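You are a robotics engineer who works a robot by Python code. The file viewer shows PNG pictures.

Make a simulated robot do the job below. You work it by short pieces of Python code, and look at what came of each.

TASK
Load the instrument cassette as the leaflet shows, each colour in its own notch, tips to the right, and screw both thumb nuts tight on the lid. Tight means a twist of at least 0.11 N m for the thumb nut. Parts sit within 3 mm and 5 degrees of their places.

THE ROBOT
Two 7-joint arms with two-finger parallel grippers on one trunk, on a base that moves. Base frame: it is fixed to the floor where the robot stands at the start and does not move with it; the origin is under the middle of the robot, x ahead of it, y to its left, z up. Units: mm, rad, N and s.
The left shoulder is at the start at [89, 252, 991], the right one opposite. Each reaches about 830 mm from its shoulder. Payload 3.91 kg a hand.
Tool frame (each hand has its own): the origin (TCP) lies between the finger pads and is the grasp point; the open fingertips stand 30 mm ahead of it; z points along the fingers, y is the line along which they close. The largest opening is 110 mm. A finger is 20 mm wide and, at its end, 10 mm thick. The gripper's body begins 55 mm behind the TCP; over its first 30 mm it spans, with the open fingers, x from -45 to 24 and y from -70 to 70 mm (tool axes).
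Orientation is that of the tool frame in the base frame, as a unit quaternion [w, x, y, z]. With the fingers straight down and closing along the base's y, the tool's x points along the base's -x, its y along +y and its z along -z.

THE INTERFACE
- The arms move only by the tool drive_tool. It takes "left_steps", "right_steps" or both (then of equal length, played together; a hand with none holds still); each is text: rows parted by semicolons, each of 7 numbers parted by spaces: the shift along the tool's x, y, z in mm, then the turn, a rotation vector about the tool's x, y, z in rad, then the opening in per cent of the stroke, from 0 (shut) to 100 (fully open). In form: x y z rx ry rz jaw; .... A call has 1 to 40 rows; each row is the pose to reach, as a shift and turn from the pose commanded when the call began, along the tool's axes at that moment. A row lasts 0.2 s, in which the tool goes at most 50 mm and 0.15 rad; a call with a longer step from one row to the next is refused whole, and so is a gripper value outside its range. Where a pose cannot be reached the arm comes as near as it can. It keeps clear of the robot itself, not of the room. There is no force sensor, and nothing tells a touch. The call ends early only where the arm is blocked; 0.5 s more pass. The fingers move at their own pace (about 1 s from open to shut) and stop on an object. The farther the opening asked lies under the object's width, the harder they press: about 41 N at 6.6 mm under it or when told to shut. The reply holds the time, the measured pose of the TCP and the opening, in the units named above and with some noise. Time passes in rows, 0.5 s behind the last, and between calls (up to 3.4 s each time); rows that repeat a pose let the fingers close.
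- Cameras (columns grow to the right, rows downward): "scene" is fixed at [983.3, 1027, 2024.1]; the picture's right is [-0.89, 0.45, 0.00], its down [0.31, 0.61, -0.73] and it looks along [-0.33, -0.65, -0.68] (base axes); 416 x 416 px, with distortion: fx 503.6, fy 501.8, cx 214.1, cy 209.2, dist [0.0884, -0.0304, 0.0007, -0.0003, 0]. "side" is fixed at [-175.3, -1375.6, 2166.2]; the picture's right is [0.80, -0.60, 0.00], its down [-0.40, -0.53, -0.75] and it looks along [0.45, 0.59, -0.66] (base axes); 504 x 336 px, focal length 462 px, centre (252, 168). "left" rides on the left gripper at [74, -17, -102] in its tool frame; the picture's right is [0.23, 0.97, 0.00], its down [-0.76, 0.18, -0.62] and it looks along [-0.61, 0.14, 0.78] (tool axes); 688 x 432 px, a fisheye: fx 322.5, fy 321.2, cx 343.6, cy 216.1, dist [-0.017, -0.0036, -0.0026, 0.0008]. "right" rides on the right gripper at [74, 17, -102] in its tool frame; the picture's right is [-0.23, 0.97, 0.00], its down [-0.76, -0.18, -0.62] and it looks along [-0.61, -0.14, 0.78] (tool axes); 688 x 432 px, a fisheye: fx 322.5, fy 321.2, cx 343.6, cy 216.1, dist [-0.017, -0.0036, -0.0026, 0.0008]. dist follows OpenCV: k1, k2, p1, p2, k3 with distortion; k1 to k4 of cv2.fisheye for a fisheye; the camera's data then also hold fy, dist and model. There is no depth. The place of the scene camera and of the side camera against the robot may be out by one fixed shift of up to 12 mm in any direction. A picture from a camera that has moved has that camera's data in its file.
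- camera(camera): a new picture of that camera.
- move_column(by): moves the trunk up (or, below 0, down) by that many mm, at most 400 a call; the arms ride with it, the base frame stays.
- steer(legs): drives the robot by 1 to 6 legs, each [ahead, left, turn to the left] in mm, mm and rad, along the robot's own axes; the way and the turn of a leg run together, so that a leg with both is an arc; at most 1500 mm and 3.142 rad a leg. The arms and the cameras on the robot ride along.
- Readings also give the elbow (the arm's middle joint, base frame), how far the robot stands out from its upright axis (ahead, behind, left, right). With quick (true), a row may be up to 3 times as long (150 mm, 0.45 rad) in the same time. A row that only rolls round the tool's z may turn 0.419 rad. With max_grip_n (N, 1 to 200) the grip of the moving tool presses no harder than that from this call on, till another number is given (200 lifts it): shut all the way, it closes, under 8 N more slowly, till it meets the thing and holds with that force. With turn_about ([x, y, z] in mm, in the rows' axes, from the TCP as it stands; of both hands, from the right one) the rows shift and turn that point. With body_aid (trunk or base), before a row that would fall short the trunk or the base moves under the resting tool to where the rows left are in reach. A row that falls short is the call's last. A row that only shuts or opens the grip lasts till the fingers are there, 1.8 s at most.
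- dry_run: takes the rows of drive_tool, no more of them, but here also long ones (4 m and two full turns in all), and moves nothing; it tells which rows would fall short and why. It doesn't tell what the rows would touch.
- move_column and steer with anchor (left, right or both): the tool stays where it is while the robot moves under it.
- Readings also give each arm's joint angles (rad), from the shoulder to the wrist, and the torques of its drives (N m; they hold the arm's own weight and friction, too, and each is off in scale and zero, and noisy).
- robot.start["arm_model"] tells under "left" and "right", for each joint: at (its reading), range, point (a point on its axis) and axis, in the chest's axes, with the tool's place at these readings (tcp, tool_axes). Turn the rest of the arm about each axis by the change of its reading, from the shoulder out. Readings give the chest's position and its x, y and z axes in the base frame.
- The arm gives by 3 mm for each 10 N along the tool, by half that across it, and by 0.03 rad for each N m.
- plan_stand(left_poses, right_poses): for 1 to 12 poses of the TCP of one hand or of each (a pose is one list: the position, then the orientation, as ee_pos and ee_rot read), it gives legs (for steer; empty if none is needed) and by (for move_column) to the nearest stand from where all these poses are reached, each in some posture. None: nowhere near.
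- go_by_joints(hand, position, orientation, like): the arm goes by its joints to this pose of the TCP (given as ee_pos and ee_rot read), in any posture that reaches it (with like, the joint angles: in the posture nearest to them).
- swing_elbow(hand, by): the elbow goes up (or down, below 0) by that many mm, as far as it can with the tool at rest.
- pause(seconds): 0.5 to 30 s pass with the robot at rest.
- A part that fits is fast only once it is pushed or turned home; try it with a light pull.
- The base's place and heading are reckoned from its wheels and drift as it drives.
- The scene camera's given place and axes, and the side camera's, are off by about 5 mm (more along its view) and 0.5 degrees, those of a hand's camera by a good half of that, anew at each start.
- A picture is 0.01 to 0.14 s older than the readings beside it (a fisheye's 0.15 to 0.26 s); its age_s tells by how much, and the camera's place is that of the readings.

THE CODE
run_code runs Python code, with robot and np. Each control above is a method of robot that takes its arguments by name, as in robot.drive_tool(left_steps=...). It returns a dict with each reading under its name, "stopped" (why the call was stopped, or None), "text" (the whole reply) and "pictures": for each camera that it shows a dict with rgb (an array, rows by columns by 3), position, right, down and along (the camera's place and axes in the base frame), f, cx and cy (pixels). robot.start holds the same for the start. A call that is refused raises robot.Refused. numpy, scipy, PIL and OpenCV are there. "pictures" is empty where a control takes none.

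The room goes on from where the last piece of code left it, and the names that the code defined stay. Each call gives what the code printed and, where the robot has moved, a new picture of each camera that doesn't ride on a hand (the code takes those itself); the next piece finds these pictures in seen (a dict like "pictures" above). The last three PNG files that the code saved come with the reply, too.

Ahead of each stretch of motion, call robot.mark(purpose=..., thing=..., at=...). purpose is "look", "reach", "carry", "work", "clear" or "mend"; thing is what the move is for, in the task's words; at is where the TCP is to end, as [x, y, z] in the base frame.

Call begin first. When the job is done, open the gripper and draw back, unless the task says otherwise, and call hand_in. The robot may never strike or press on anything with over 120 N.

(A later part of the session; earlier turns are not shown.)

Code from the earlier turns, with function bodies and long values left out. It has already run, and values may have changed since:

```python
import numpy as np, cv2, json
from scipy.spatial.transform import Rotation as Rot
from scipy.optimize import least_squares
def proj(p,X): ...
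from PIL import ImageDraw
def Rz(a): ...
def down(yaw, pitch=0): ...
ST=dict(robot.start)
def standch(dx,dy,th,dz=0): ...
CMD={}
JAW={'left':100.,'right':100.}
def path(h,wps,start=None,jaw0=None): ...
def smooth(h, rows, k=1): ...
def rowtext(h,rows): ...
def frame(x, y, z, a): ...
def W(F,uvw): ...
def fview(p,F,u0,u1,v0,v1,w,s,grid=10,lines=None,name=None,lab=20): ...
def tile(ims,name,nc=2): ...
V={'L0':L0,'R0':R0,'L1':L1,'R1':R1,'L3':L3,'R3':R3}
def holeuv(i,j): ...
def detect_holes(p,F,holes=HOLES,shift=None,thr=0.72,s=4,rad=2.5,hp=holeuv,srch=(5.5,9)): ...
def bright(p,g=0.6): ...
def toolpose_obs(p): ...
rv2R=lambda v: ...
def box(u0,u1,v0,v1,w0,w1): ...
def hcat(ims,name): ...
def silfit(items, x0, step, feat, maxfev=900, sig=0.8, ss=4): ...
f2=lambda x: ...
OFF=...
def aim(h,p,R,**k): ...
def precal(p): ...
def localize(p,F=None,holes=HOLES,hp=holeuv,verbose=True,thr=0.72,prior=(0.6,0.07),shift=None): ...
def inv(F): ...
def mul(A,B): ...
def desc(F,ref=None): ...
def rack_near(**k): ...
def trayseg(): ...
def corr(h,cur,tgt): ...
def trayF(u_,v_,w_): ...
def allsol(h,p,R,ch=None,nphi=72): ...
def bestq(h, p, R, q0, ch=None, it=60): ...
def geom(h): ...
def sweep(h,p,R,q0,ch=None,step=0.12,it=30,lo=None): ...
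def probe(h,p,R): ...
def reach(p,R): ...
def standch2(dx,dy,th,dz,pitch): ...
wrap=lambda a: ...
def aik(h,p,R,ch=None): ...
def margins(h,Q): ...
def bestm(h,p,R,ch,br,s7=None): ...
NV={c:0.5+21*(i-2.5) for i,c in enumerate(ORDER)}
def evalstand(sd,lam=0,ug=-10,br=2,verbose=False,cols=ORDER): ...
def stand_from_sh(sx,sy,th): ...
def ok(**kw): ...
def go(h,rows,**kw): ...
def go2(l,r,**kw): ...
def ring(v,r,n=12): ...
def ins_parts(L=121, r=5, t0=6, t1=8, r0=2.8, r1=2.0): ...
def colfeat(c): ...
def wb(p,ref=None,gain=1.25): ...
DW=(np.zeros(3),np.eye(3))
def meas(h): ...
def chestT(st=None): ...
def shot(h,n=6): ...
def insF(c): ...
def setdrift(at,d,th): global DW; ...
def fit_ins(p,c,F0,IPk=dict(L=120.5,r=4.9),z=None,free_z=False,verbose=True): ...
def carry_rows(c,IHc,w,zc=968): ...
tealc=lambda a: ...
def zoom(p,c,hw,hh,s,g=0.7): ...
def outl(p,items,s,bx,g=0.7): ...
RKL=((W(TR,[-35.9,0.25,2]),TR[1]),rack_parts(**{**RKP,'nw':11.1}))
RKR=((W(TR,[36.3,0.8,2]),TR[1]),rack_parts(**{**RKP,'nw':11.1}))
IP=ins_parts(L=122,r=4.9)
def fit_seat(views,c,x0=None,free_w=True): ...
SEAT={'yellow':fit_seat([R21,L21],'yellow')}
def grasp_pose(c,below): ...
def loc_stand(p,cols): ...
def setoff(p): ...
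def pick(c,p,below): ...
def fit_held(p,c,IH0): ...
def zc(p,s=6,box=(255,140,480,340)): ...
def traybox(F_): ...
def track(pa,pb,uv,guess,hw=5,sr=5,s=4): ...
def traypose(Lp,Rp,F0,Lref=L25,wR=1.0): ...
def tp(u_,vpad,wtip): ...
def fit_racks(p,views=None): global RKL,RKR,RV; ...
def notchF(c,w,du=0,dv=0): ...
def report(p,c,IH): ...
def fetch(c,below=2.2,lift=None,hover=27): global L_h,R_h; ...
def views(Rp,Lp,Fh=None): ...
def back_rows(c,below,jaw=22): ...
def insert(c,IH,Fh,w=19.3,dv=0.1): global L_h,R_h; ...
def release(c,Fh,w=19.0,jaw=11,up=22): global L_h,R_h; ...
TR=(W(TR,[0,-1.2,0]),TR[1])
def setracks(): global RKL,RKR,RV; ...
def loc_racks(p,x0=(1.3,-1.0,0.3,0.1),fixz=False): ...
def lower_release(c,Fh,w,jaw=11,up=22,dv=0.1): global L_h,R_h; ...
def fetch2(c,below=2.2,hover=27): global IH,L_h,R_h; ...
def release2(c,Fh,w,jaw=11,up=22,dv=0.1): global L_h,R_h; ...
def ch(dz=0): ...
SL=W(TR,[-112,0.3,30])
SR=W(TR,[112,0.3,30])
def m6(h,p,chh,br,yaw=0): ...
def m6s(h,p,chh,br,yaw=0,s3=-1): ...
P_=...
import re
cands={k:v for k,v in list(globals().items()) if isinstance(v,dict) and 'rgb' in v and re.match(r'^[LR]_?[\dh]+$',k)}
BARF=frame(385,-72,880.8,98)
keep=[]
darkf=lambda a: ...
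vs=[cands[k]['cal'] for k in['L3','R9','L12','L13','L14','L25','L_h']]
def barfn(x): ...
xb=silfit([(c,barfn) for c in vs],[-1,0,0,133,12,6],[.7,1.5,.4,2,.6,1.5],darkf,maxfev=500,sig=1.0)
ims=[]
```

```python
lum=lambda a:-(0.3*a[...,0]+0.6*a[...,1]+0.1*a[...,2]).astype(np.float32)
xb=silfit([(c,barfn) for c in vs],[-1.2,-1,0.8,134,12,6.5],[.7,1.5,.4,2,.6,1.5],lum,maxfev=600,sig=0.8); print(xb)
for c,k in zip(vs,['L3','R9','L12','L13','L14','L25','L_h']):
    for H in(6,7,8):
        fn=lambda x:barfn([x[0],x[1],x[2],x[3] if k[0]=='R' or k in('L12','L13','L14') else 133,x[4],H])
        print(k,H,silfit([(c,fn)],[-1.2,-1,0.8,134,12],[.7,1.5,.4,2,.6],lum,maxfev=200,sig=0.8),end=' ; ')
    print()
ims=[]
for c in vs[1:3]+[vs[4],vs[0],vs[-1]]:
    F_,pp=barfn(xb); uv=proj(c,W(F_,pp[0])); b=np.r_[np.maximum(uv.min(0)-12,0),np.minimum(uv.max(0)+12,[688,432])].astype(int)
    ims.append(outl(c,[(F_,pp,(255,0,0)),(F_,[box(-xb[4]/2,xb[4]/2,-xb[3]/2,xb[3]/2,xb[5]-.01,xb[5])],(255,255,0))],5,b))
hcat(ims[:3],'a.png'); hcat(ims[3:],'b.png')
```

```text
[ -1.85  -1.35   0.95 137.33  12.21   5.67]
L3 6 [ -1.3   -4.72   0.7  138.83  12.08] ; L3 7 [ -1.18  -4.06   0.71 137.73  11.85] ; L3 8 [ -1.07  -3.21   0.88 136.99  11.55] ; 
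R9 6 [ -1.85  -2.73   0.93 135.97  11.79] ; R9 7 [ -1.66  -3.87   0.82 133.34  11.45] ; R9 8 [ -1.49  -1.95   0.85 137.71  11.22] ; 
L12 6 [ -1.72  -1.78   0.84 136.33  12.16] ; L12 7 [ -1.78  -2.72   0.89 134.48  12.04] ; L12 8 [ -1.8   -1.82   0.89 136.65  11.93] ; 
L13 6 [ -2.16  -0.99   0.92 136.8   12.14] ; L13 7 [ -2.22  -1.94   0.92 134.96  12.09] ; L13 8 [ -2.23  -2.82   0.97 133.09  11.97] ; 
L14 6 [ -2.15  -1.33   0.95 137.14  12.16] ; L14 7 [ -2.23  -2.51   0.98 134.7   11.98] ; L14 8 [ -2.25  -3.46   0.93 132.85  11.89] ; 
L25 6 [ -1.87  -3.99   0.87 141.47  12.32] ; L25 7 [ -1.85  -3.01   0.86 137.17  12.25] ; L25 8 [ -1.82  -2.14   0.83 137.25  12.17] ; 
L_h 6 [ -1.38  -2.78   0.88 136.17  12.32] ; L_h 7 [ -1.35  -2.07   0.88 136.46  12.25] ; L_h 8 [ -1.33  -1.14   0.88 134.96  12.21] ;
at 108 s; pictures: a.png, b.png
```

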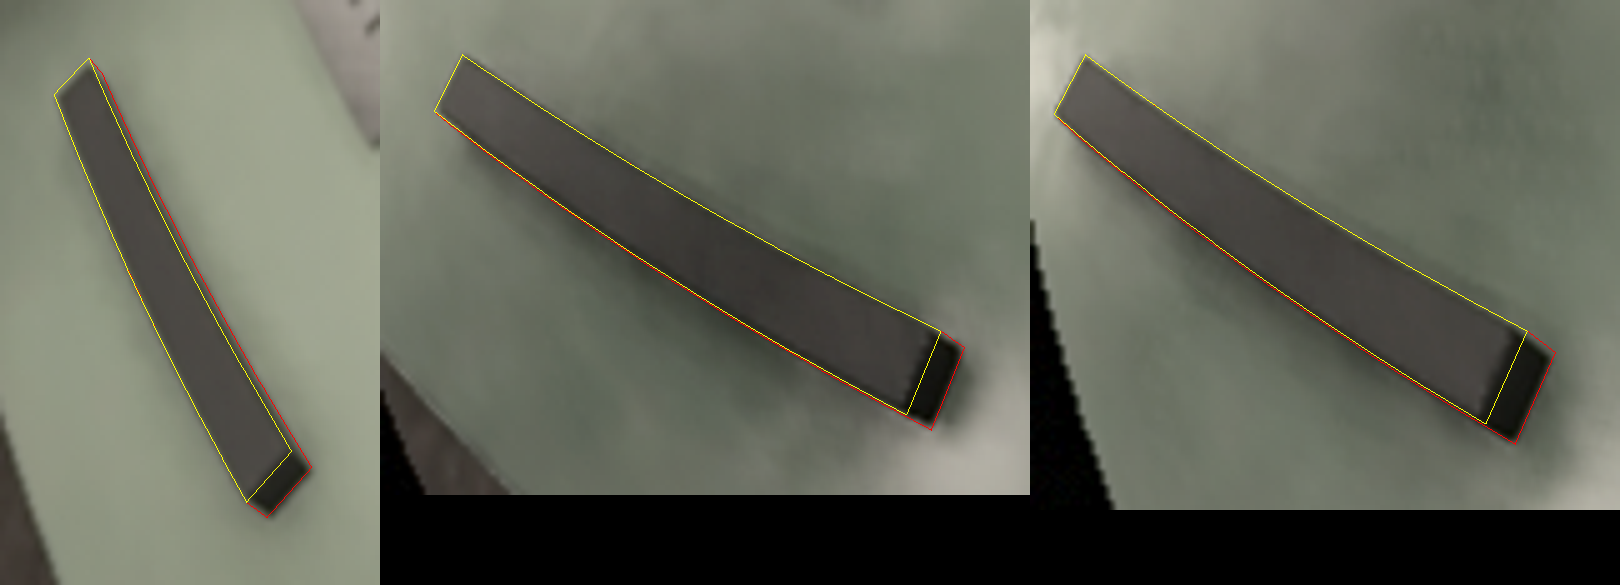

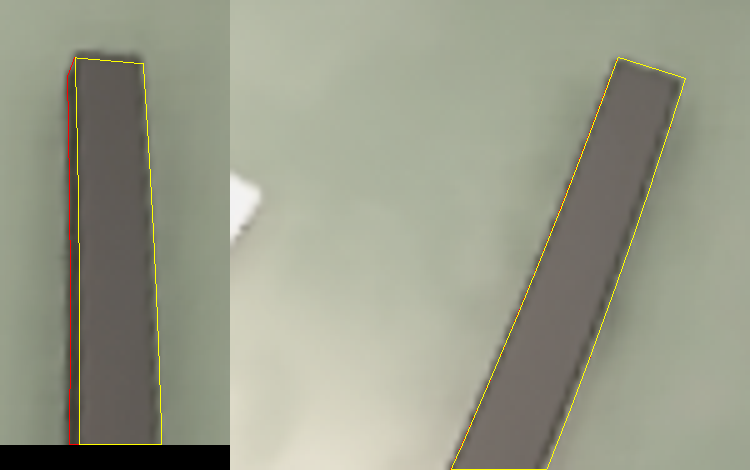

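```python
BAR=(W(BARF,[-1.5,-2.6,0]),BARF[1]@Rz(0.88)); BARP=[box(-6,6,-66.5,66.5,0,7.5)]
LID=frame(497,15,880.8,3)
ims=[]
for k in['L_h','R9','L12','L0','L3','VL1']:
    c=cands[k].get('cal',cands[k]); im=fview(bright(c,1.0),LID,-135,135,-80,80,2,2.5); ImageDraw.Draw(im).text((5,380),k,fill=(255,255,0)); ims.append(im)
tile(ims,'a.png',2)
```

```text
at 108 s; pictures: a.png
```

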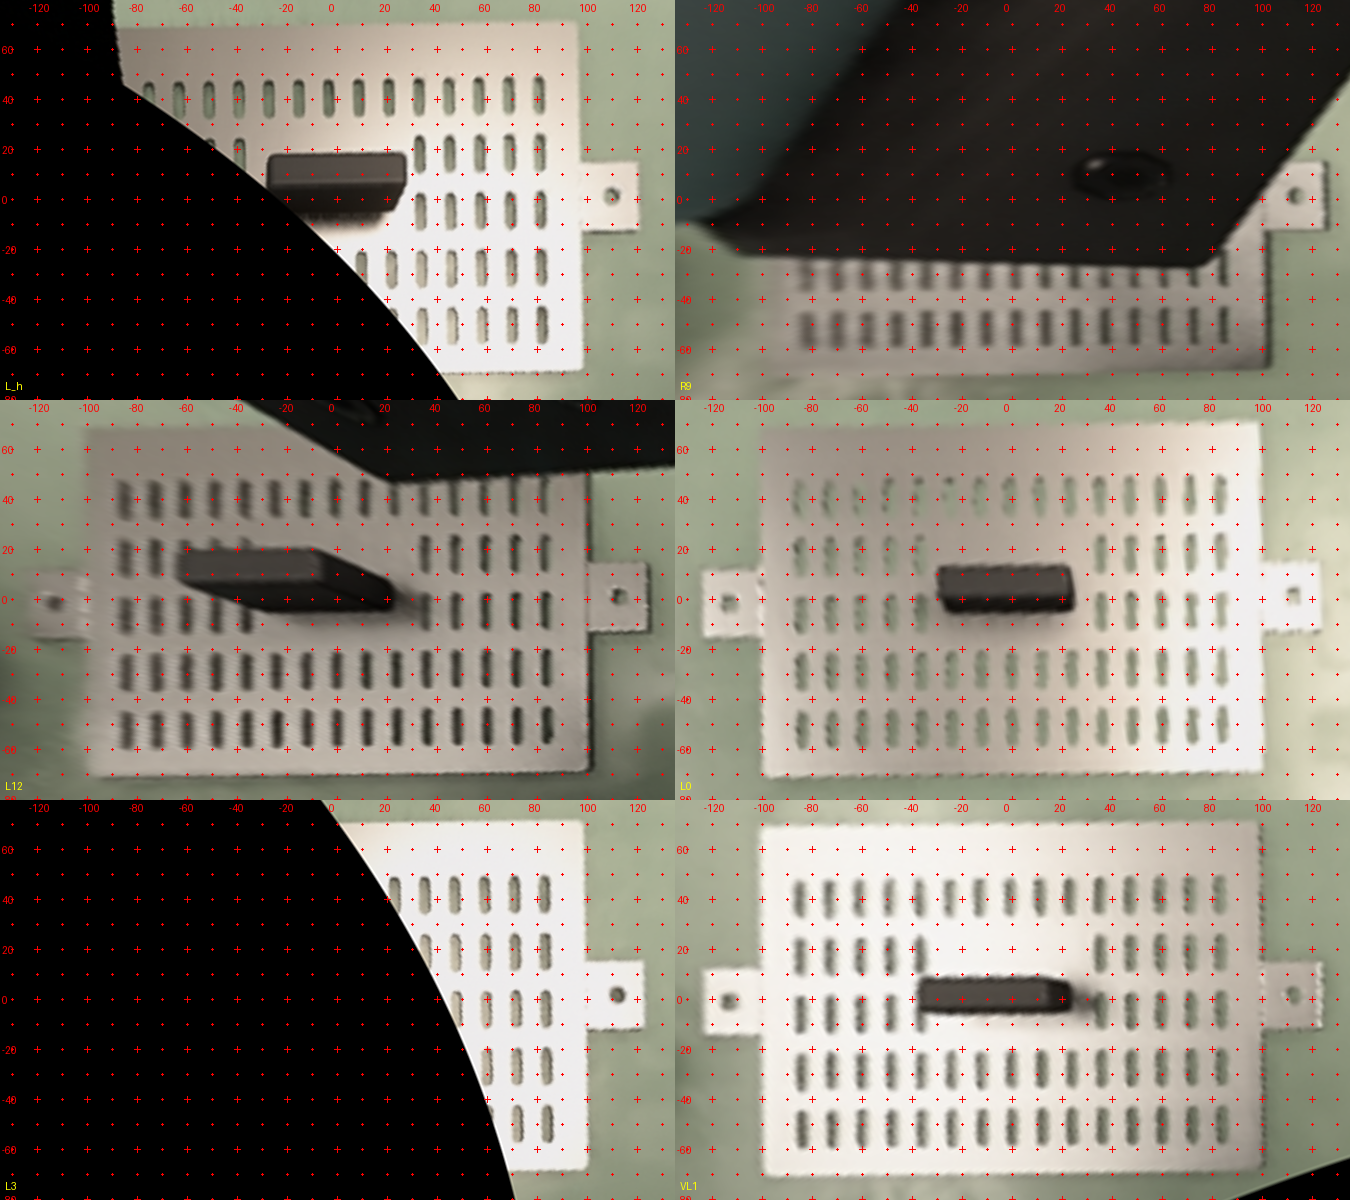

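```python
print(CMD['left'][0],OFF['left'],JAW)
p0=CMD['right'][0]; OBS=np.array([435,-468,1019.])
rr=path('right',[dict(p=p0+[-6,-22,36],R=down(-62,3),n=3,jaw=25),dict(p=[480,-385,1019],R=down(0,14),n=8,jaw=65),dict(p=OBS,R=down(62,25),n=8,jaw=100)])
rr=smooth('right',rr,2)
OFF['left']=(np.array([0.9,0.2,0.5]),np.radians([-0.1,-0.05,-0.05]))
YB=98.88-180
gb=W(BAR,[0,0,32.8]); e=aim('left',gb+[0,0,18],down(YB))
pl=CMD['left'][0]
ll=path('left',[dict(p=e['p']+[4,2,28],R=down(YB+1,2),n=8,jaw=30),dict(p=e['p'],R=e['R'],n=3,jaw=24)]); ll=smooth('left',ll)
ll=[(*CMD['left'],JAW['left'])]*(len(rr)-len(ll))+ll
rr+= [rr[-1]]*2; ll+=[ll[-1]]*2
print(len(rr),len(ll))
print(robot.dry_run(left_steps=rowtext('left',ll),right_steps=rowtext('right',rr))['text'])
l2=ll[8:]+path('left',[dict(p=gb,n=1),dict(p=gb+[0,0,45],n=1),dict(p=W(TR,[0,0.5,75]),R=down(7),n=12),dict(p=W(TR,[0,0.5,50]),n=1)],start=ll[-1][:2],jaw0=24)
r2=rr[8:]; r2=r2+[r2[-1]]*(len(l2)-len(r2))
print(robot.dry_run(left_steps=rowtext('left',l2),right_steps=rowtext('right',r2))['text'])
```

```text
[ 425.58  -53.95 1026.3 ] (array([ 0.8, -1. , -1.3]), array([0., 0., 0.])) {'left': 100.0, 'right': 11}
21 21
every row is in reach
left hand would fall short: row 25, 26, 27, 28 (row 25: the arm would meet the robot's body; short by 15.0 mm and 0.105 rad; no clear posture reaches the last pose from here; it does with the base 0.0 mm ahead and -100.0 to the left; it does with the tool turned by [-0.524, -0.07, 0.0] rad about the base axes; with body_aid the robot looks for a place from which the rows are in reach)
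at 108 s; pictures: scene, side
```

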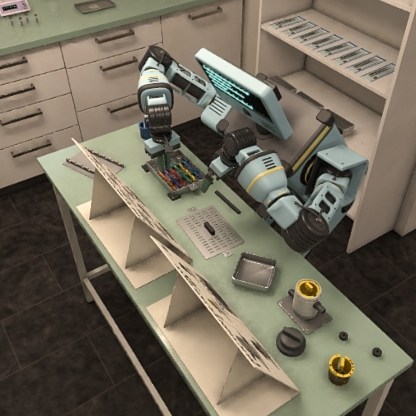

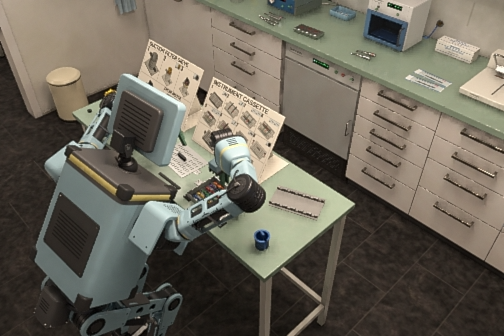

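```python
def standF(x,y,deg): return (np.array([x,y,0.]),Rz(deg))
def curstand(): 
    x,y,th=ST['robot x, y, heading']; return standF(x,y,np.degrees(th))
def dry_from(S,h,poses):
    D=mul(mul(DW,curstand()),inv(mul(DW,standF(*S))))
    rows=[(*mul(D,(np.array(p,float),R)),30) for p,R in poses]
    return robot.dry_run(**{h+'_steps':rowtext(h,rows)})['text']
def quat(R): x,y,z,w=Rot.from_matrix(R).as_quat(); return [w,x,y,z]
seq1=[(gb+[0,0,40],down(YB)),(gb,down(YB)),(gb+[0,0,45],down(YB)),(W(TR,[0,0.5,80]),down(7)),(W(TR,[0,0.5,50]),down(7)),(W(TR,[0,0.5,100]),down(7)),
      ([497,15,970],down(-86.5)),([497,15,918],down(-86.5)),([497,15,975],down(-86.5)),(W(TR,[0,0,95]),down(-83)),(W(TR,[0,0,63]),down(-83))]
seq2=[(gb+[0,0,40],down(YB)),(SL+[0,0,60],down(-60)),(SL+[0,0,30],down(0)),(SR+[0,0,70],down(0)),(SR+[0,0,30],down(0))]
for S in[(113,-162,0),(70,-230,0),(50,-245,0),(70,-200,-5),(50,-200,-8),(65,-180,-13),(50,-172,-10),(50,-230,-5),(90,-260,5)]:
    print(S,'\n   ',dry_from(S,'left',seq1)[:230],'\n   ',dry_from(S,'left',seq2)[:230])
L_=[list(map(float,p))+quat(R) for p,R in [seq1[1],seq1[4],seq1[7],seq1[10],seq2[2],seq2[3]]]
print(robot.plan_stand(left_poses=L_)['text'])
```

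```text
(113, -162, 0) 
    left hand would fall short: row 1, 2, 3, 4, 7, 8, 9 (row 1: the arm would meet the robot's body; short by 55.0 mm and 0.157 rad; another posture of the arm reaches the last pose; with body_aid the robot looks for a place from whic 
    left hand would fall short: row 1, 2, 4, 5 (row 1: the arm would meet the robot's body; short by 55.0 mm and 0.157 rad; no clear posture reaches the last pose from here; it does with the base 0.0 mm ahead and -100.0 to the left; w
(70, -230, 0) 
    left hand would fall short: row 7, 8, 9, 10 (row 7: joint 6, 7 at its end (1 is at the shoulder); short by 45.0 mm and 0.244 rad; another posture of the arm reaches the last pose; with body_aid the robot looks for a place from whi 
    left hand would fall short: row 4, 5 (row 4: the arm would meet the other arm; short by 51.0 mm and 0.0 rad; the last pose is in reach with the trunk moved by 200.0 mm; with body_aid the robot looks for a place from which the rows
(50, -245, 0) 
    left hand would fall short: row 7, 8, 9, 10 (row 7: joint 6, 7 at its end (1 is at the shoulder); short by 57.0 mm and 0.314 rad; another posture of the arm reaches the last pose; with body_aid the robot looks for a place from whi 
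    left hand would fall short: row 4, 5 (row 4: the arm would meet the other arm; short by 42.0 mm and 0.0 rad; the last pose is in reach with the trunk moved by 200.0 mm; with body_aid the robot looks for a place from which the rows
(70, -200, -5) 
    left hand would fall short: row 1, 3, 7, 8, 9, 10 (row 1: the arm would meet the robot's body; short by 8.0 mm and 0.017 rad; another posture of the arm reaches the last pose; with body_aid the robot looks for a place from which t 
    left hand would fall short: row 1, 4, 5 (row 1: the arm would meet the robot's body; short by 8.0 mm and 0.017 rad; the last pose is in reach with the trunk moved by 200.0 mm; with body_aid the robot looks for a place from which t
(50, -200, -8) 
    left hand would fall short: row 7, 8, 9, 10 (row 7: joint 6, 7 at its end (1 is at the shoulder); short by 35.0 mm and 0.192 rad; another posture of the arm reaches the last pose; with body_aid the robot looks for a place from whi 
    left hand would fall short: row 4, 5 (row 4: the arm would meet the other arm; short by 24.0 mm and 0.0 rad; the last pose is in reach with the trunk moved by 150.0 mm; with body_aid the robot looks for a place from which the rows
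(65, -180, -13) 
    left hand would fall short: row 1, 2, 3, 4, 7, 8, 9, 10 (row 1: the arm would meet the robot's body; short by 52.0 mm and 0.14 rad; another posture of the arm reaches the last pose; with body_aid the robot looks for a place from w 
    left hand would fall short: row 1, 4, 5 (row 1: the arm would meet the robot's body; short by 52.0 mm and 0.14 rad; the last pose is in reach with the trunk moved by 100.0 mm; with body_aid the robot looks for a place from which t
(50, -172, -10) 
    left hand would fall short: row 7, 8, 9, 10 (row 7: joint 6, 7 at its end (1 is at the shoulder); short by 25.0 mm and 0.14 rad; another posture of the arm reaches the last pose; with body_aid the robot looks for a place from whic 
    left hand would fall short: row 4, 5 (row 4: the arm would meet the other arm; short by 51.0 mm and 0.0 rad; the last pose is in reach with the trunk moved by 150.0 mm; with body_aid the robot looks for a place from which the rows
(50, -230, -5) 
    left hand would fall short: row 7, 8, 9, 10 (row 7: joint 6, 7 at its end (1 is at the shoulder); short by 47.0 mm and 0.262 rad; another posture of the arm reaches the last pose; with body_aid the robot looks for a place from whi 
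    left hand would fall short: row 4, 5 (row 4: the arm would meet the other arm; short by 18.0 mm and 0.0 rad; the last pose is in reach with the trunk moved by 100.0 mm; with body_aid the robot looks for a place from which the rows
(90, -260, 5) 
    left hand would fall short: row 7, 8, 9, 10 (row 7: joint 6, 7 at its end (1 is at the shoulder); short by 53.0 mm and 0.297 rad; another posture of the arm reaches the last pose; with body_aid the robot looks for a place from whi 
    left hand would fall short: row 4, 5 (row 4: the arm would meet the robot's body; short by 32.0 mm and 0.0 rad; the last pose is in reach with the trunk moved by 200.0 mm; with body_aid the robot looks for a place from which the r
legs: [[0.0, -225.0, 0.0]]
by: 0.0
at 108 s; pictures: scene, side
```

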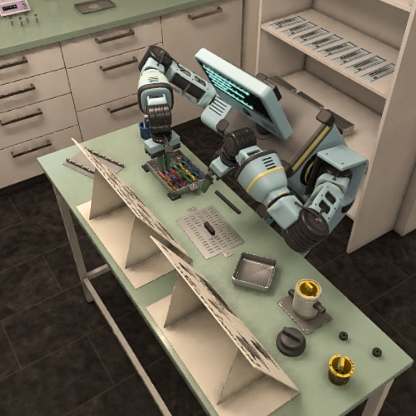

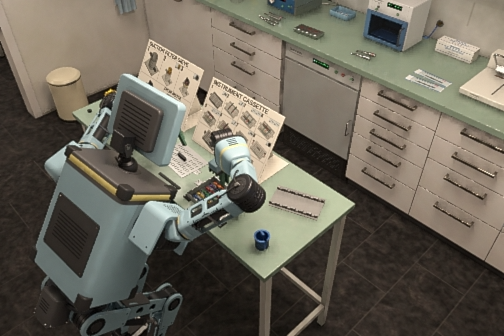

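```python
def dry2(S,lp,rp):
    D=mul(mul(DW,curstand()),inv(mul(DW,standF(*S))))
    n=max(len(lp),len(rp)); rp=rp+[rp[-1]]*(n-len(rp))
    f=lambda ps:[(*mul(D,(np.array(p,float),R)),30) if p is not None else None for p,R in ps]
    L=[r or (*CMD['left'],100) for r in f(lp)]
    t=robot.dry_run(left_steps=rowtext('left',L),right_steps=rowtext('right',f(rp)))['text']; return t
rp=[([400,-560,1030],down(-10,10))]
A=[(None,None),(W(TR,[0,0.5,80]),down(7)),(W(TR,[0,0.5,50]),down(7)),(W(TR,[0,0.5,100]),down(7)),([497,15,970],down(93.5)),([497,15,918],down(93.5)),([497,15,975],down(93.5)),(W(TR,[0,0,95]),down(97)),(W(TR,[0,0,63]),down(97))]
B=[(None,None),(SL+[0,0,60],down(-20)),(SL+[0,0,30],down(0)),(SR+[0,0,70],down(0)),(SR+[0,0,30],down(0)),(SR+[0,0,30],down(90)),(SR+[0,0,30],down(179))]
for S in[(65,-180,-13),(70,-200,-13),(70,-172,-20),(90,-200,-15),(100,-220,-10),(60,-220,-15),(80,-260,-5),(80,-300,0)]:
    print(S,'\n   ',dry2(S,A,rp)[:300],'\n   ',dry2(S,B,[([330,-640,1030],down(-10,10))])[:300])
```

```text
(65, -180, -13) 
    every row is in reach 
    every row is in reach
(70, -200, -13) 
    every row is in reach 
    every row is in reach
(70, -172, -20) 
    every row is in reach 
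    every row is in reach
(90, -200, -15) 
    every row is in reach 
    every row is in reach
(100, -220, -10) 
    every row is in reach 
    every row is in reach
(60, -220, -15) 
    every row is in reach 
    every row is in reach
(80, -260, -5) 
    every row is in reach 
    every row is in reach
(80, -300, 0) 
    every row is in reach 
    every row is in reach
at 108 s; pictures: scene, side
```

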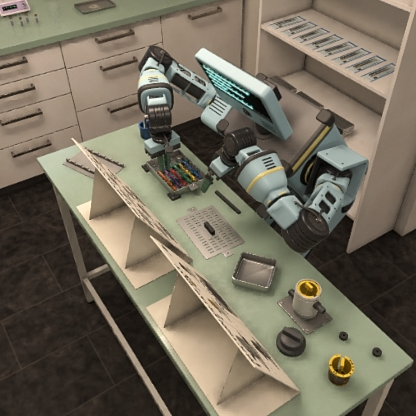

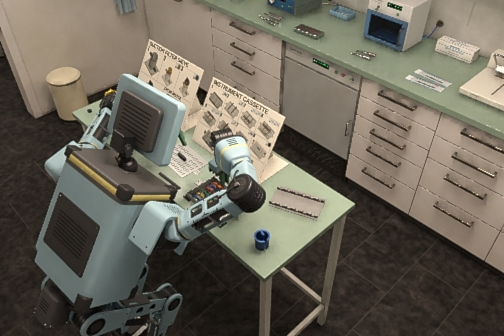

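```python
def swing(n,y1,y0=0):
    return [(None,None),(SL+[0,0,60],down(y0)),([490,-50,1060],down(y0+(y1-y0)*.2)),([500,120,1080],down(y0+(y1-y0)*.45)),([460,320,1085],down(y0+(y1-y0)*.75)),([n[0],n[1],1060],down(y1)),([n[0],n[1],915],down(y1))]
for S in[(65,-180,-13),(70,-172,-20),(50,-172,-10),(100,-220,-10)]:
    for n in([360,521],[315,595]):
        for y0,y1 in((0,115),(60,175),(0,0)):
            print(S,n,y0,y1,dry2(S,swing(n,y1,y0),[([330,-640,1030],down(-10,10))])[:260])
```

```text
(65, -180, -13) [360, 521] 0 115 left hand would fall short: row 4, 5, 6, 7 (row 4: joint 1, 6 at its end (1 is at the shoulder); short by 85.0 mm and 0.244 rad; another posture of the arm reaches the last pose; with body_aid the robot looks for a place from which the rows are in reach)
(65, -180, -13) [360, 521] 60 175 left hand would fall short: row 4, 5, 6, 7 (row 4: joint 1, 6 at its end (1 is at the shoulder); short by 85.0 mm and 0.244 rad; another posture of the arm reaches the last pose; with body_aid the robot looks for a place from which the rows are in reach)
(65, -180, -13) [360, 521] 0 0 left hand would fall short: row 4, 5, 6, 7 (row 4: joint 1, 6 at its end (1 is at the shoulder); short by 86.0 mm and 0.0 rad; another posture of the arm reaches the last pose; with body_aid the robot looks for a place from which the rows are in reach)
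(65, -180, -13) [315, 595] 0 115 left hand would fall short: row 4, 5, 6, 7 (row 4: joint 1, 6 at its end (1 is at the shoulder); short by 85.0 mm and 0.244 rad; another posture of the arm reaches the last pose; with body_aid the robot looks for a place from which the rows are in reach)
(65, -180, -13) [315, 595] 60 175 left hand would fall short: row 4, 5, 6, 7 (row 4: joint 1, 6 at its end (1 is at the shoulder); short by 85.0 mm and 0.244 rad; another posture of the arm reaches the last pose; with body_aid the robot looks for a place from which the rows are in reach)
(65, -180, -13) [315, 595] 0 0 left hand would fall short: row 4, 5, 6, 7 (row 4: joint 1, 6 at its end (1 is at the shoulder); short by 86.0 mm and 0.0 rad; another posture of the arm reaches the last pose; with body_aid the robot looks for a place from which the rows are in reach)
(70, -172, -20) [360, 521] 0 115 left hand would fall short: row 4, 5, 6, 7 (row 4: joint 1, 6 at its end (1 is at the shoulder); short by 127.0 mm and 0.384 rad; another posture of the arm reaches the last pose; with body_aid the robot looks for a place from which the rows are in reach)
(70, -172, -20) [360, 521] 60 175 left hand would fall short: row 4, 5, 6, 7 (row 4: joint 1, 6 at its end (1 is at the shoulder); short by 127.0 mm and 0.384 rad; another posture of the arm reaches the last pose; with body_aid the robot looks for a place from which the rows are in reach)
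(70, -172, -20) [360, 521] 0 0 left hand would fall short: row 4, 5, 6, 7 (row 4: joint 1, 6 at its end (1 is at the shoulder); short by 127.0 mm and 0.0 rad; another posture of the arm reaches the last pose; with body_aid the robot looks for a place from which the rows are in reach)
(70, -172, -20) [315, 595] 0 115 left hand would fall short: row 4, 5, 6, 7 (row 4: joint 1, 6 at its end (1 is at the shoulder); short by 127.0 mm and 0.384 rad; another posture of the arm reaches the last pose; with body_aid the robot looks for a place from which the rows are in reach)
(70, -172, -20) [315, 595] 60 175 left hand would fall short: row 4, 5, 6, 7 (row 4: joint 1, 6 at its end (1 is at the shoulder); short by 127.0 mm and 0.384 rad; another posture of the arm reaches the last pose; with body_aid the robot looks for a place from which the rows are in reach)
(70, -172, -20) [315, 595] 0 0 left hand would fall short: row 4, 5, 6, 7 (row 4: joint 1, 6 at its end (1 is at the shoulder); short by 127.0 mm and 0.0 rad; another posture of the arm reaches the last pose; with body_aid the robot looks for a place from which the rows are in reach)
(50, -172, -10) [360, 521] 0 115 left hand would fall short: row 4, 5, 6, 7 (row 4: joint 1, 6 at its end (1 is at the shoulder); short by 54.0 mm and 0.157 rad; another posture of the arm reaches the last pose; with body_aid the robot looks for a place from which the rows are in reach)
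(50, -172, -10) [360, 521] 60 175 left hand would fall short: row 4, 5, 6, 7 (row 4: joint 1, 6 at its end (1 is at the shoulder); short by 53.0 mm and 0.157 rad; another posture of the arm reaches the last pose; with body_aid the robot looks for a place from which the rows are in reach)
(50, -172, -10) [360, 521] 0 0 left hand would fall short: row 4, 5, 6, 7 (row 4: joint 1, 6 at its end (1 is at the shoulder); short by 54.0 mm and 0.0 rad; another posture of the arm reaches the last pose; with body_aid the robot looks for a place from which the rows are in reach)
(50, -172, -10) [315, 595] 0 115 left hand would fall short: row 4, 5, 6, 7 (row 4: joint 1, 6 at its end (1 is at the shoulder); short by 54.0 mm and 0.157 rad; another posture of the arm reaches the last pose; with body_aid the robot looks for a place from which the rows are in reach)
(50, -172, -10) [315, 595] 60 175 left hand would fall short: row 4, 5, 6, 7 (row 4: joint 1, 6 at its end (1 is at the shoulder); short by 53.0 mm and 0.157 rad; another posture of the arm reaches the last pose; with body_aid the robot looks for a place from which the rows are in reach)
(50, -172, -10) [315, 595] 0 0 left hand would fall short: row 4, 5, 6, 7 (row 4: joint 1, 6 at its end (1 is at the shoulder); short by 54.0 mm and 0.0 rad; another posture of the arm reaches the last pose; with body_aid the robot looks for a place from which the rows are in reach)
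(100, -220, -10) [360, 521] 0 115 left hand would fall short: row 4, 5, 6, 7 (row 4: joint 1, 6 at its end (1 is at the shoulder); short by 109.0 mm and 0.332 rad; another posture of the arm reaches the last pose; with body_aid the robot looks for a place from which the rows are in reach)
(100, -220, -10) [360, 521] 60 175 left hand would fall short: row 4, 5, 6, 7 (row 4: joint 1, 6 at its end (1 is at the shoulder); short by 104.0 mm and 0.314 rad; another posture of the arm reaches the last pose; with body_aid the robot looks for a place from which the rows are in reach)
(100, -220, -10) [360, 521] 0 0 left hand would fall short: row 4, 5, 6, 7 (row 4: joint 1, 6 at its end (1 is at the shoulder); short by 109.0 mm and 0.0 rad; another posture of the arm reaches the last pose; with body_aid the robot looks for a place from which the rows are in reach)
(100, -220, -10) [315, 595] 0 115 left hand would fall short: row 4, 5, 6, 7 (row 4: joint 1, 6 at its end (1 is at the shoulder); short by 109.0 mm and 0.332 rad; another posture of the arm reaches the last pose; with body_aid the robot looks for a place from which the rows are in reach)
(100, -220, -10) [315, 595] 60 175 left hand would fall short: row 4, 5, 6, 7 (row 4: joint 1, 6 at its end (1 is at the shoulder); short by 104.0 mm and 0.314 rad; another posture of the arm reaches the last pose; with body_aid the robot looks for a place from which the rows are in reach)
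(100, -220, -10) [315, 595] 0 0 left hand would fall short: row 4, 5, 6, 7 (row 4: joint 1, 6 at its end (1 is at the shoulder); short by 109.0 mm and 0.0 rad; another posture of the arm reaches the last pose; with body_aid the robot looks for a place from which the rows are in reach)
at 108 s; pictures: scene, side
```

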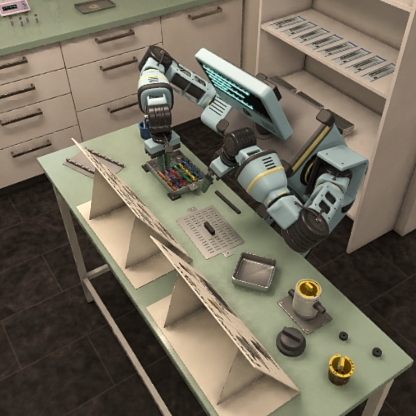

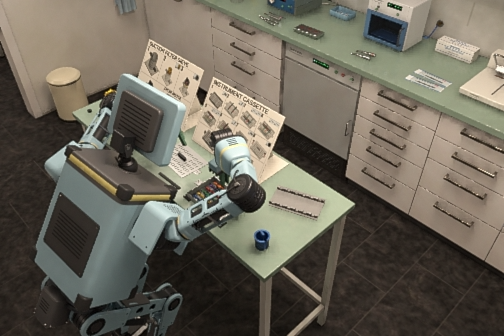

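```python
rpo=[(W(TR,[100,30,150]),down(-10,10)),([435,-468,1019],down(62,25))]
A2=[(None,None)]+A
for S in[(50.4,-172.4,3),(50.4,-172.4,0),(50.4,-172.4,-3),(50.4,-172.4,-6),(50.4,-172.4,-9)]:
    print(S,dry2(S,A2,rpo)[:300],[m6s('left',P_[k],standch(*S),1)[0] for k in('slot','lid','lidpl')])
```

```text
(50.4, -172.4, 3) every row is in reach [0.24, 0.38, 0.24]
(50.4, -172.4, 0) every row is in reach [0.31, 0.38, 0.31]
(50.4, -172.4, -3) every row is in reach [0.38, 0.37, 0.37]
(50.4, -172.4, -6) every row is in reach [0.4, 0.34, 0.39]
(50.4, -172.4, -9) every row is in reach [0.41, 0.29, 0.38]
at 108 s; pictures: scene, side
```

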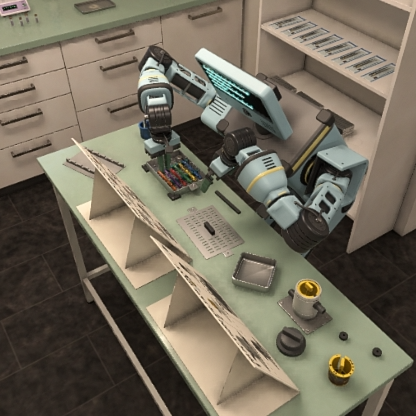

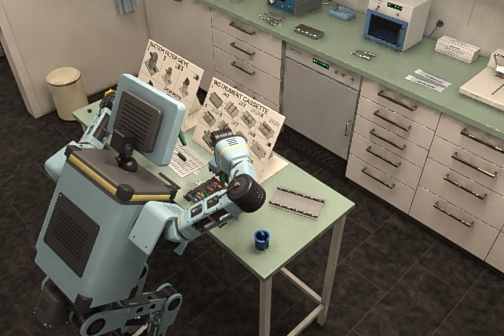

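```python
p0=CMD['right'][0]; P1=np.array([497,-362.5,1019.])
rr=path('right',[dict(p=p0+[-3,-10,34],R=down(-60,2),n=3,jaw=25),dict(p=[508,-325,1017],R=down(8,13),n=9,jaw=65),dict(p=P1,R=down(76.5,25),n=9,jaw=100)])
rr=smooth('right',rr,2)
e=aim('left',gb+[0,0,18],down(YB))
ll=path('left',[dict(p=e['p']+[4,2,28],R=down(YB+1,2),n=11,jaw=30),dict(p=e['p'],R=e['R'],n=4,jaw=24)]); ll=smooth('left',ll)
ll=[(*CMD['left'],JAW['left'])]*(len(rr)-len(ll))+ll
rr+= [rr[-1]]*2; ll+=[ll[-1]]*2
robot.mark(purpose='reach',thing='black bar',at=[float(v) for v in gb])
go2(ll,rr)
L30=shot('left'); R30=shot('right')
loc_racks(R30,x0=(0,0,0,0))
c=precal(L30); outl(c,[(BAR,BARP,(255,0,0))],2,[0,0,688,432]).save('a.png')
outl(R30['cal'],[(*RKL,(255,0,0)),(*RKR,(255,0,0))],2,[0,0,688,432]).save('b.png')
```

```text
left t 113.1 pos [382.56 -74.5  932.2 ] err [-0.42  0.48  1.1 ] rot err deg [-0.27  0.1  -0.18] open 26.2 stopped None
   q [2.409, 0.316, -1.319, 2.14, -1.23, 1.721, -2.882] tau [15.92, 0.89, 7.85, -2.39, 0.03, 0.0, -0.07] elbow [385.2, 229.6, 1065.2] chest [126.4, -158.1, 1004.1]
right t 113.1 pos [ 496.7  -362.66 1018.6 ] err [-0.3  -0.16 -0.4 ] rot err deg [ 0.06 -0.22  0.23] open 109.9 stopped None
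   q [-0.291, 1.845, 1.55, 2.173, 2.149, -1.518, -0.155] tau [10.63, 5.41, 6.46, -3.0, -0.01, 0.5, -0.02] elbow [349.3, -689.1, 1062.0] chest [126.4, -158.1, 1004.1]
rack loc d [ 0.93 -3.28  1.81  0.17] | act-cmd [ 0.52 -3.02  1.29] [ 0.03 -0.2   0.31]
at 113 s; pictures: scene, side, a.png, b.png
```

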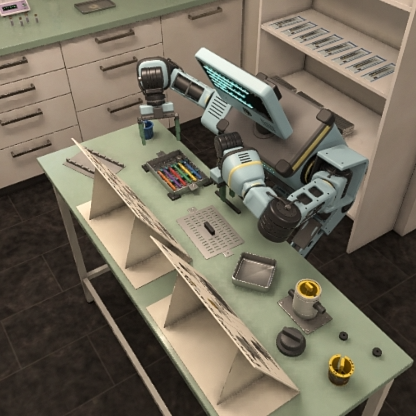

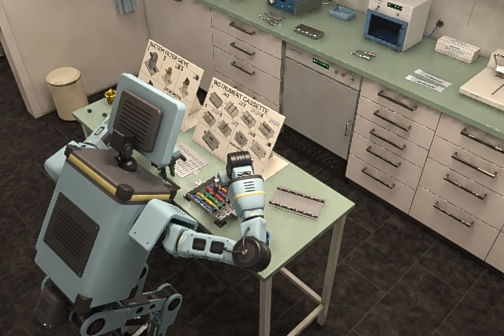

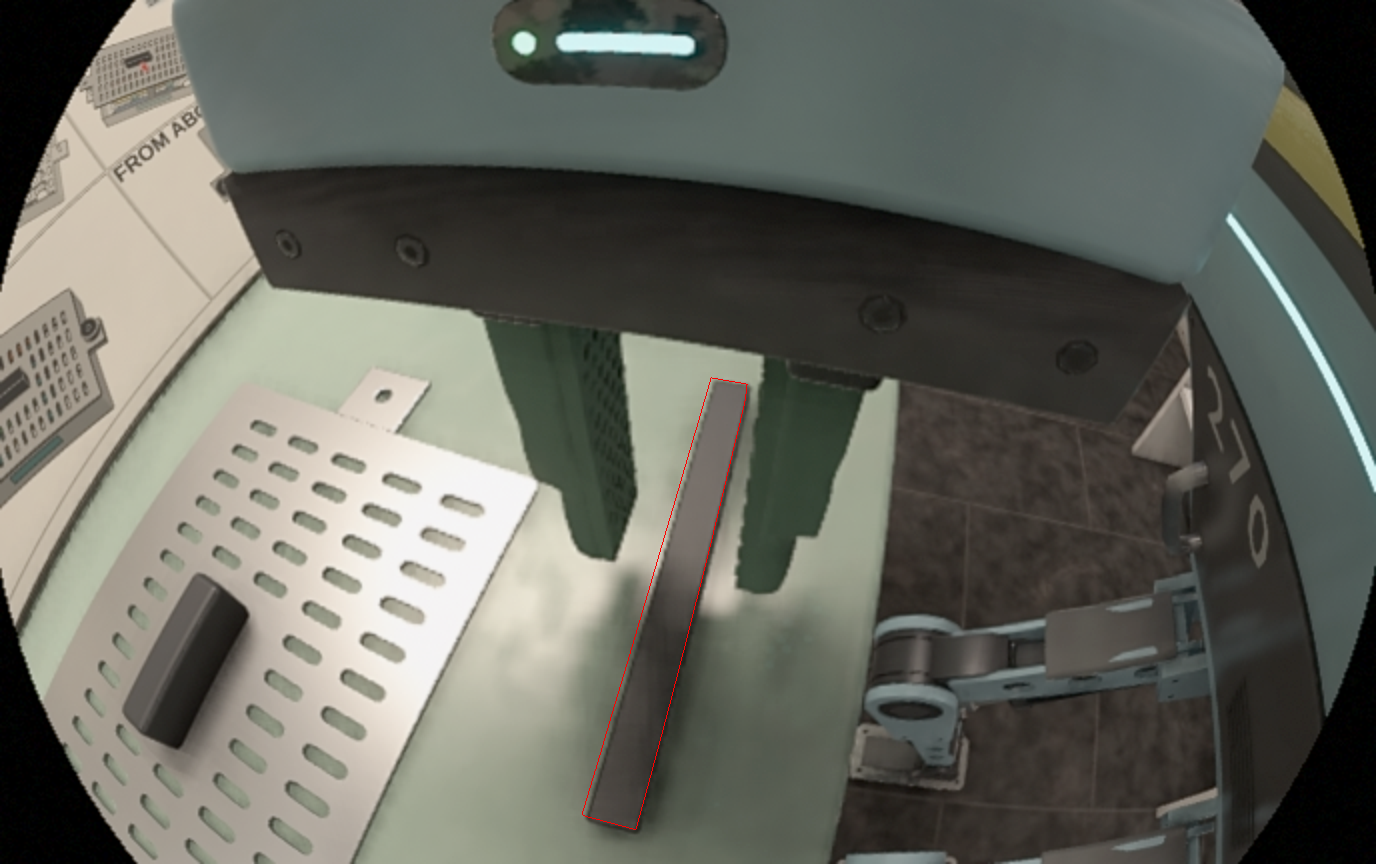

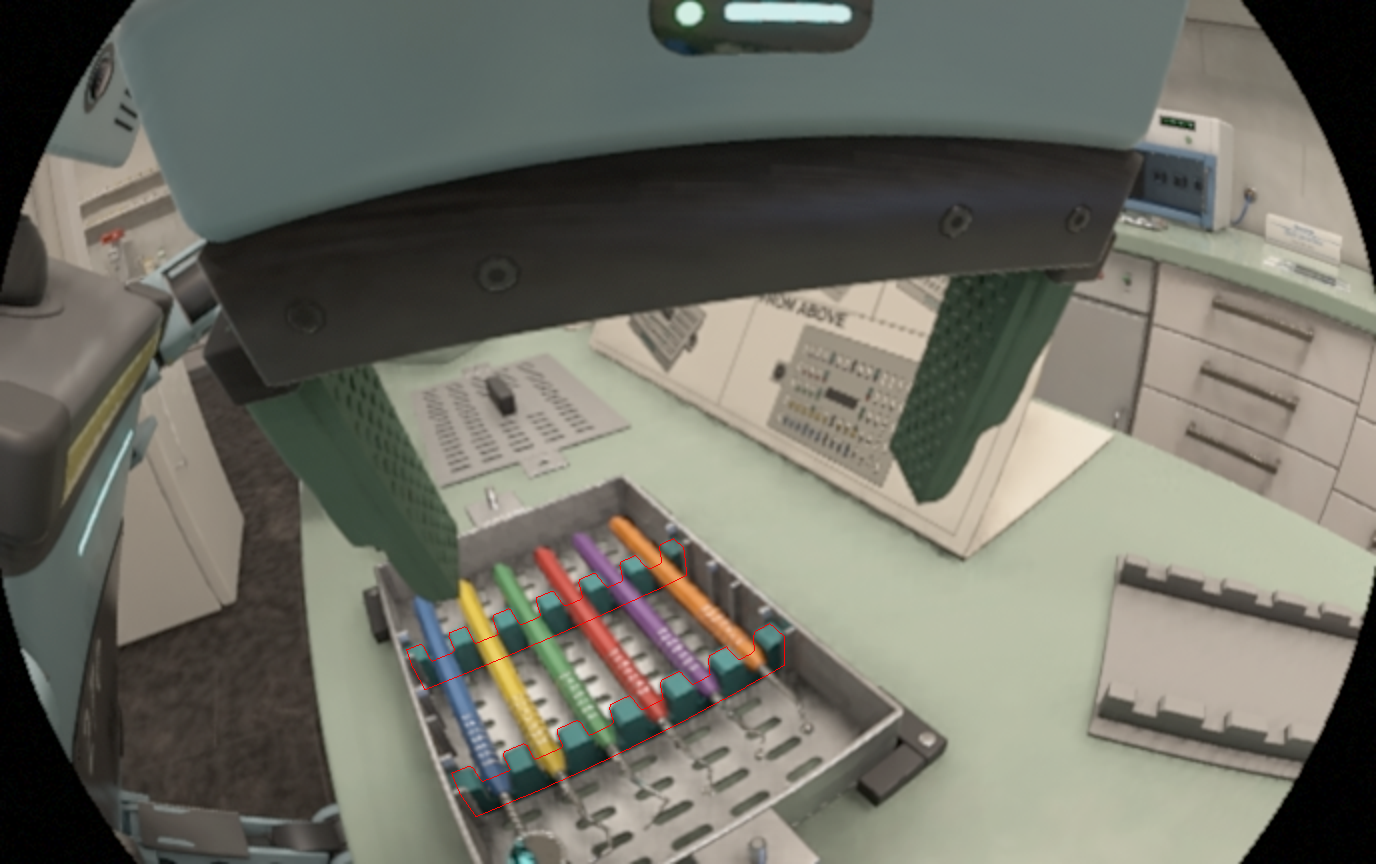

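```python
localize(R30,prior=(2.5,0.2))
outl(R30['cal'],[(SEAT[c_],IP,(255,255,255)) for c_ in NV],6,[270,0,510,190]).save('b.png')
c=precal(L30)
for H in(7,7.5,8):
    fn=lambda x:((W(BAR,[x[0],x[1],0]),BAR[1]@Rz(x[2])),[box(-x[4]/2,x[4]/2,-x[3]/2,x[3]/2,0,H)])
    x=silfit([(c,fn)],[0.5,0,0,133,12],[.6,1,.3,1,.4],lum,maxfev=300,sig=0.8); print(H,x)
    if H==7.5: xk=x; Fk,Pk=fn(x)
outl(c,[(Fk,Pk,(255,0,0))],4,[290,0,420,260]).save('a.png')
LID=frame(497,15,880.8,3.5)
lidh=[(i,j) for i in range(-7,8) for j in range(-2,3) if not(abs(i)<3 and j in(0,1))]
ob,sh=detect_holes(c,LID,lidh,srch=(4,4)); print(len(ob),sh)
def fitF(c,F0,ob,free=(0,1,2,5),prior=(5,5,5,1,1,3)):
    Xl=np.array([holeuv(*ij) for ij,_ in ob]); U=np.array([q for _,q in ob]); free=list(free)
    def Fo(z): x=np.zeros(6); x[free]=z; return mul(F0,(x[:3],rv2R(np.radians(x[3:]))))
    s=least_squares(lambda z:np.r_[(proj(c,W(Fo(z),Xl))-U).ravel()/0.25,z/np.array(prior)[free]],np.zeros(len(free)),loss='soft_l1',f_scale=1.5)
    print('fitF n',len(ob),'res %.2f'%(np.median(np.linalg.norm(s.fun[:2*len(ob)].reshape(-1,2),axis=1))*.25),s.x); return Fo(s.x)
LIDm=fitF(c,LID,ob); fitF(c,LID,ob,free=range(6)); print(desc(LIDm,LID), toolpose_obs(L30)[0]-CMD['left'][0])
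```

```text
loc n 11 res 0.28 d [ 1.14 -1.41  0.81  0.01 -0.09  0.28] | act-cmd [ 0.72 -1.15  0.29] [ 0.04 -0.29  0.42]
7 [  1.78   0.65   0.15 133.76  11.38]
7.5 [  1.73   0.89   0.17 133.28  11.36]
8 [  1.66   1.13   0.17 132.82  11.31]
46 (np.float64(-2.0), np.float64(-1.0))
fitF n 46 res 0.17 [-2.02 -1.12  0.01  0.21]
fitF n 46 res 0.10 [-2.01 -1.11  0.07  0.09  0.22  0.31]
pos [-2.02 -1.12  0.01] rot [0.   0.   0.21] [-0.21 -0.32  1.15]
at 113 s; pictures: b.png, a.png
```

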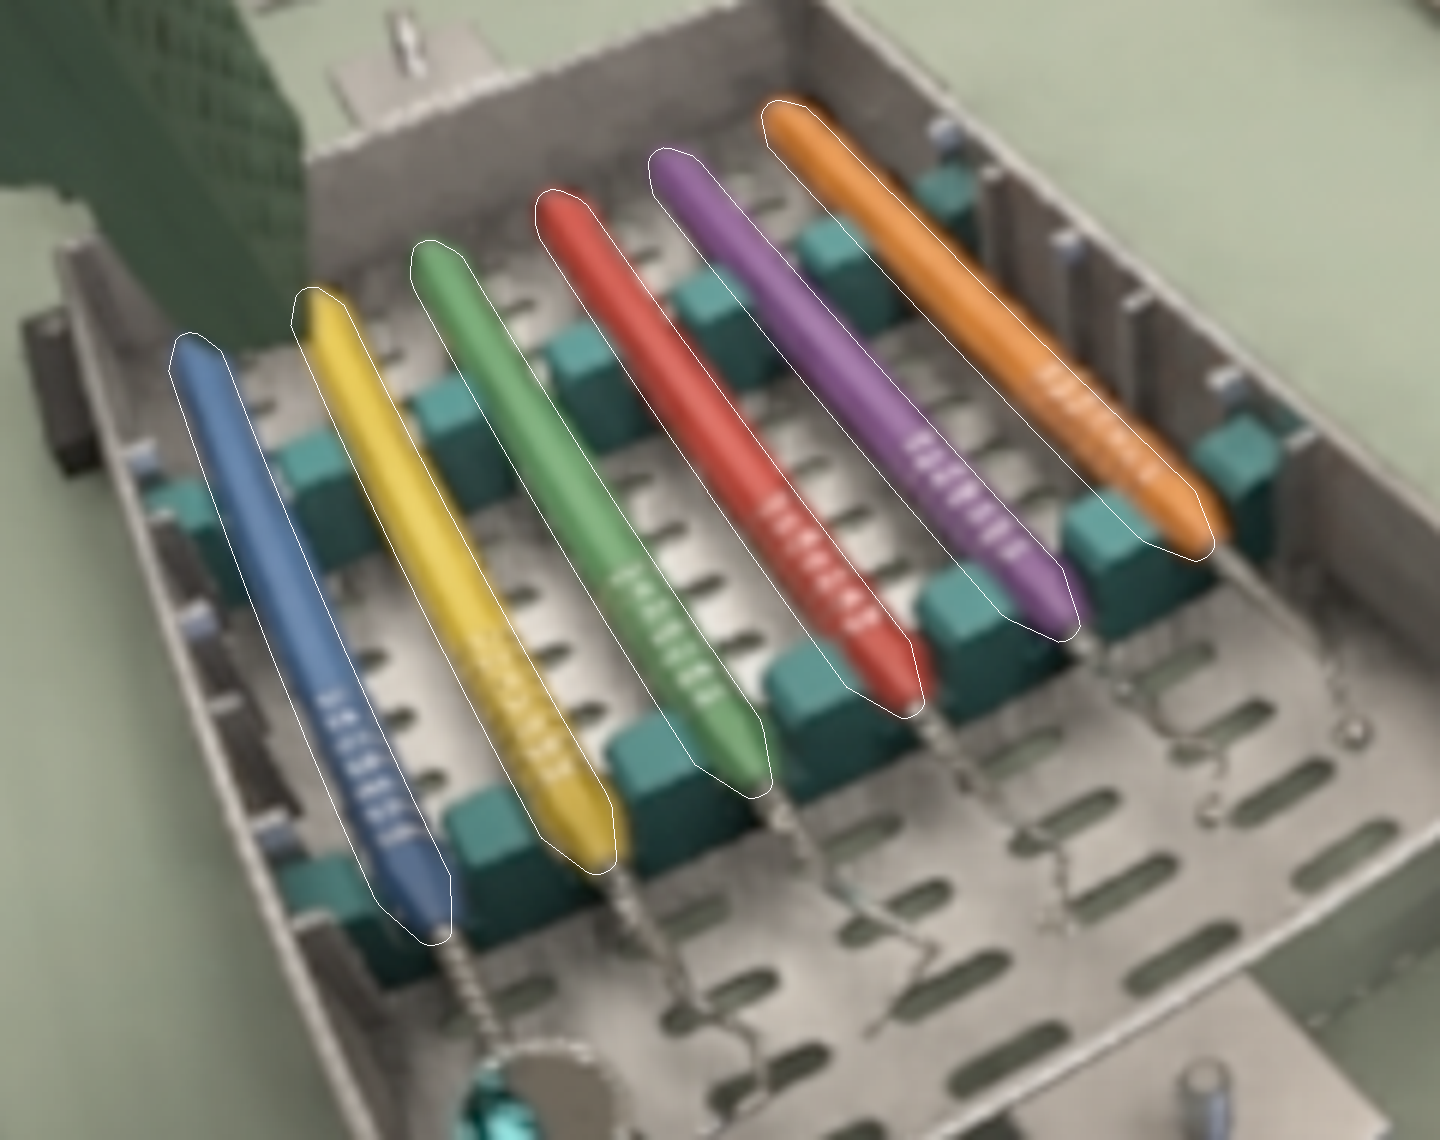

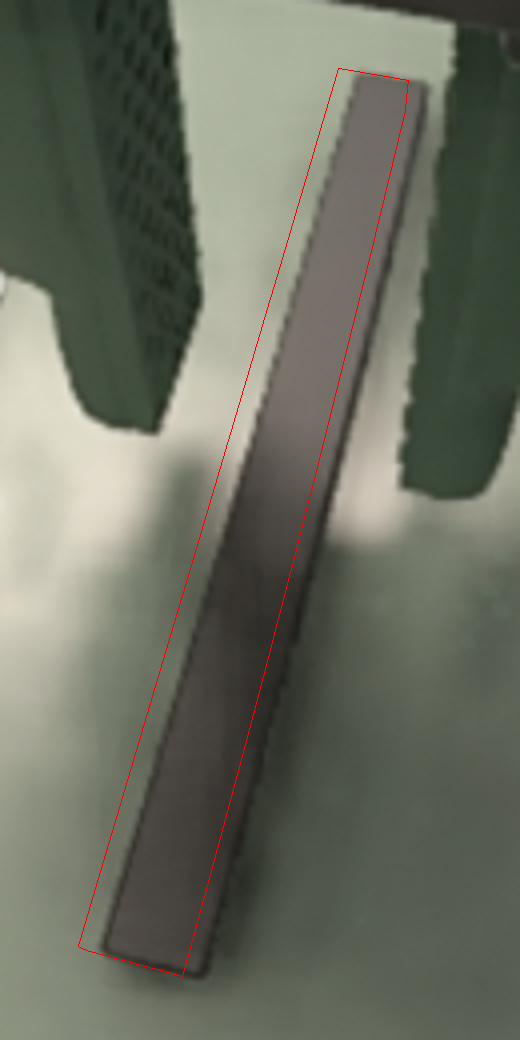

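```python
for H in(7,8,7.5):
    fn=lambda x:((W(BAR,[x[0],x[1],0]),BAR[1]@Rz(x[2])),[box(-x[4]/2,x[4]/2,-x[3]/2,x[3]/2,0,H)])
    x=silfit([(c,fn)],[-0.8,1,0,133,12],[.4,1,.2,1,.3],lum,maxfev=300,sig=0.8); print(H,x)
Fk,Pk=fn(x)
outl(c,[(Fk,Pk,(255,0,0))],4,[290,0,420,260]).save('a.png')
print(mul(inv(toolpose_obs(L30)),Fk)[0])
```

```text
7 [ -1.08   0.62  -0.13 133.84  11.84]
8 [ -1.15   0.99  -0.14 133.08  11.66]
7.5 [ -1.11   0.76  -0.14 133.45  11.77]
[ 1.26  0.23 51.44]
at 113 s; pictures: a.png
```

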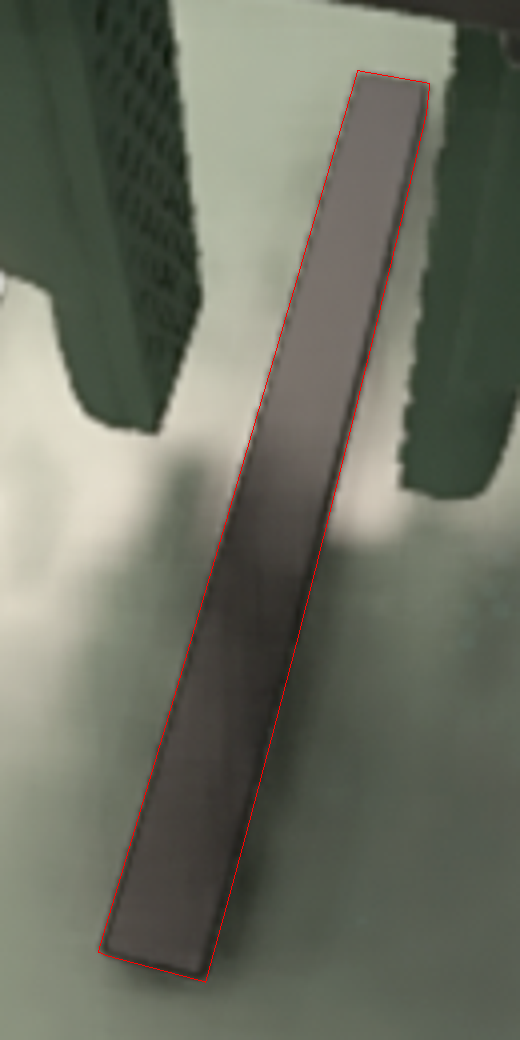

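```python
BAR=Fk; T30=toolpose_obs(L30); OFF['left']=(T30[0]-CMD['left'][0],Rot.from_matrix(T30[1]@CMD['left'][1].T).as_rotvec())
YB=np.degrees(np.arctan2(BAR[1][1,1],BAR[1][0,1]))-180; print(YB)
gb=W(BAR,[0,0,32.8]); e=aim('left',gb,down(YB))
go('left',path('left',[dict(e,n=2),dict(n=1),dict(jaw=0,n=1)]))
L31=shot('left'); c=precal(L31); T31=toolpose_obs(L31)
ob,sh=detect_holes(c,LIDm,lidh,srch=(3,3)); Lm2=fitF(c,LIDm,ob)
fn=lambda x:((W(BAR,[x[0],x[1],0]),BAR[1]@Rz(x[2])),[box(-x[3]/2,x[3]/2,-66.6,66.6,0,7.5)])
x=silfit([(c,fn)],[0,0,0,12],[.4,.7,.2,.3],lum,maxfev=300,sig=0.8); print(x); Fk,Pk=fn(x)
BIH=mul(inv(T31),Fk); print('in hand',BIH[0],np.round(BIH[1],3))
outl(c,[(Fk,Pk,(255,0,0))],4,[280,0,440,280]).save('a.png')
```

```text
-81.25645530835341
left t 114.4 pos [384.86 -74.31 912.7 ] err [ 1.99 -0.43  0.25] rot err deg [-0.14  0.13 -0.17] open 10.8 stopped None
   q [2.377, 0.318, -1.351, 2.162, -1.278, 1.707, -2.875] tau [15.53, 0.61, 7.6, -2.0, 0.04, 0.07, -0.05] elbow [385.6, 233.0, 1054.7] chest [126.4, -158.1, 1004.1]
fitF n 45 res 0.14 [-0.43  0.7  -0.78  0.04]
[ 1.48  0.39 -0.26 11.34]
in hand [-0.02 -0.03 31.92] [[-0.01  1.    0.  ]
 [ 1.    0.01  0.  ]
 [ 0.    0.   -1.  ]]
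at 114 s; pictures: scene, side, a.png
```

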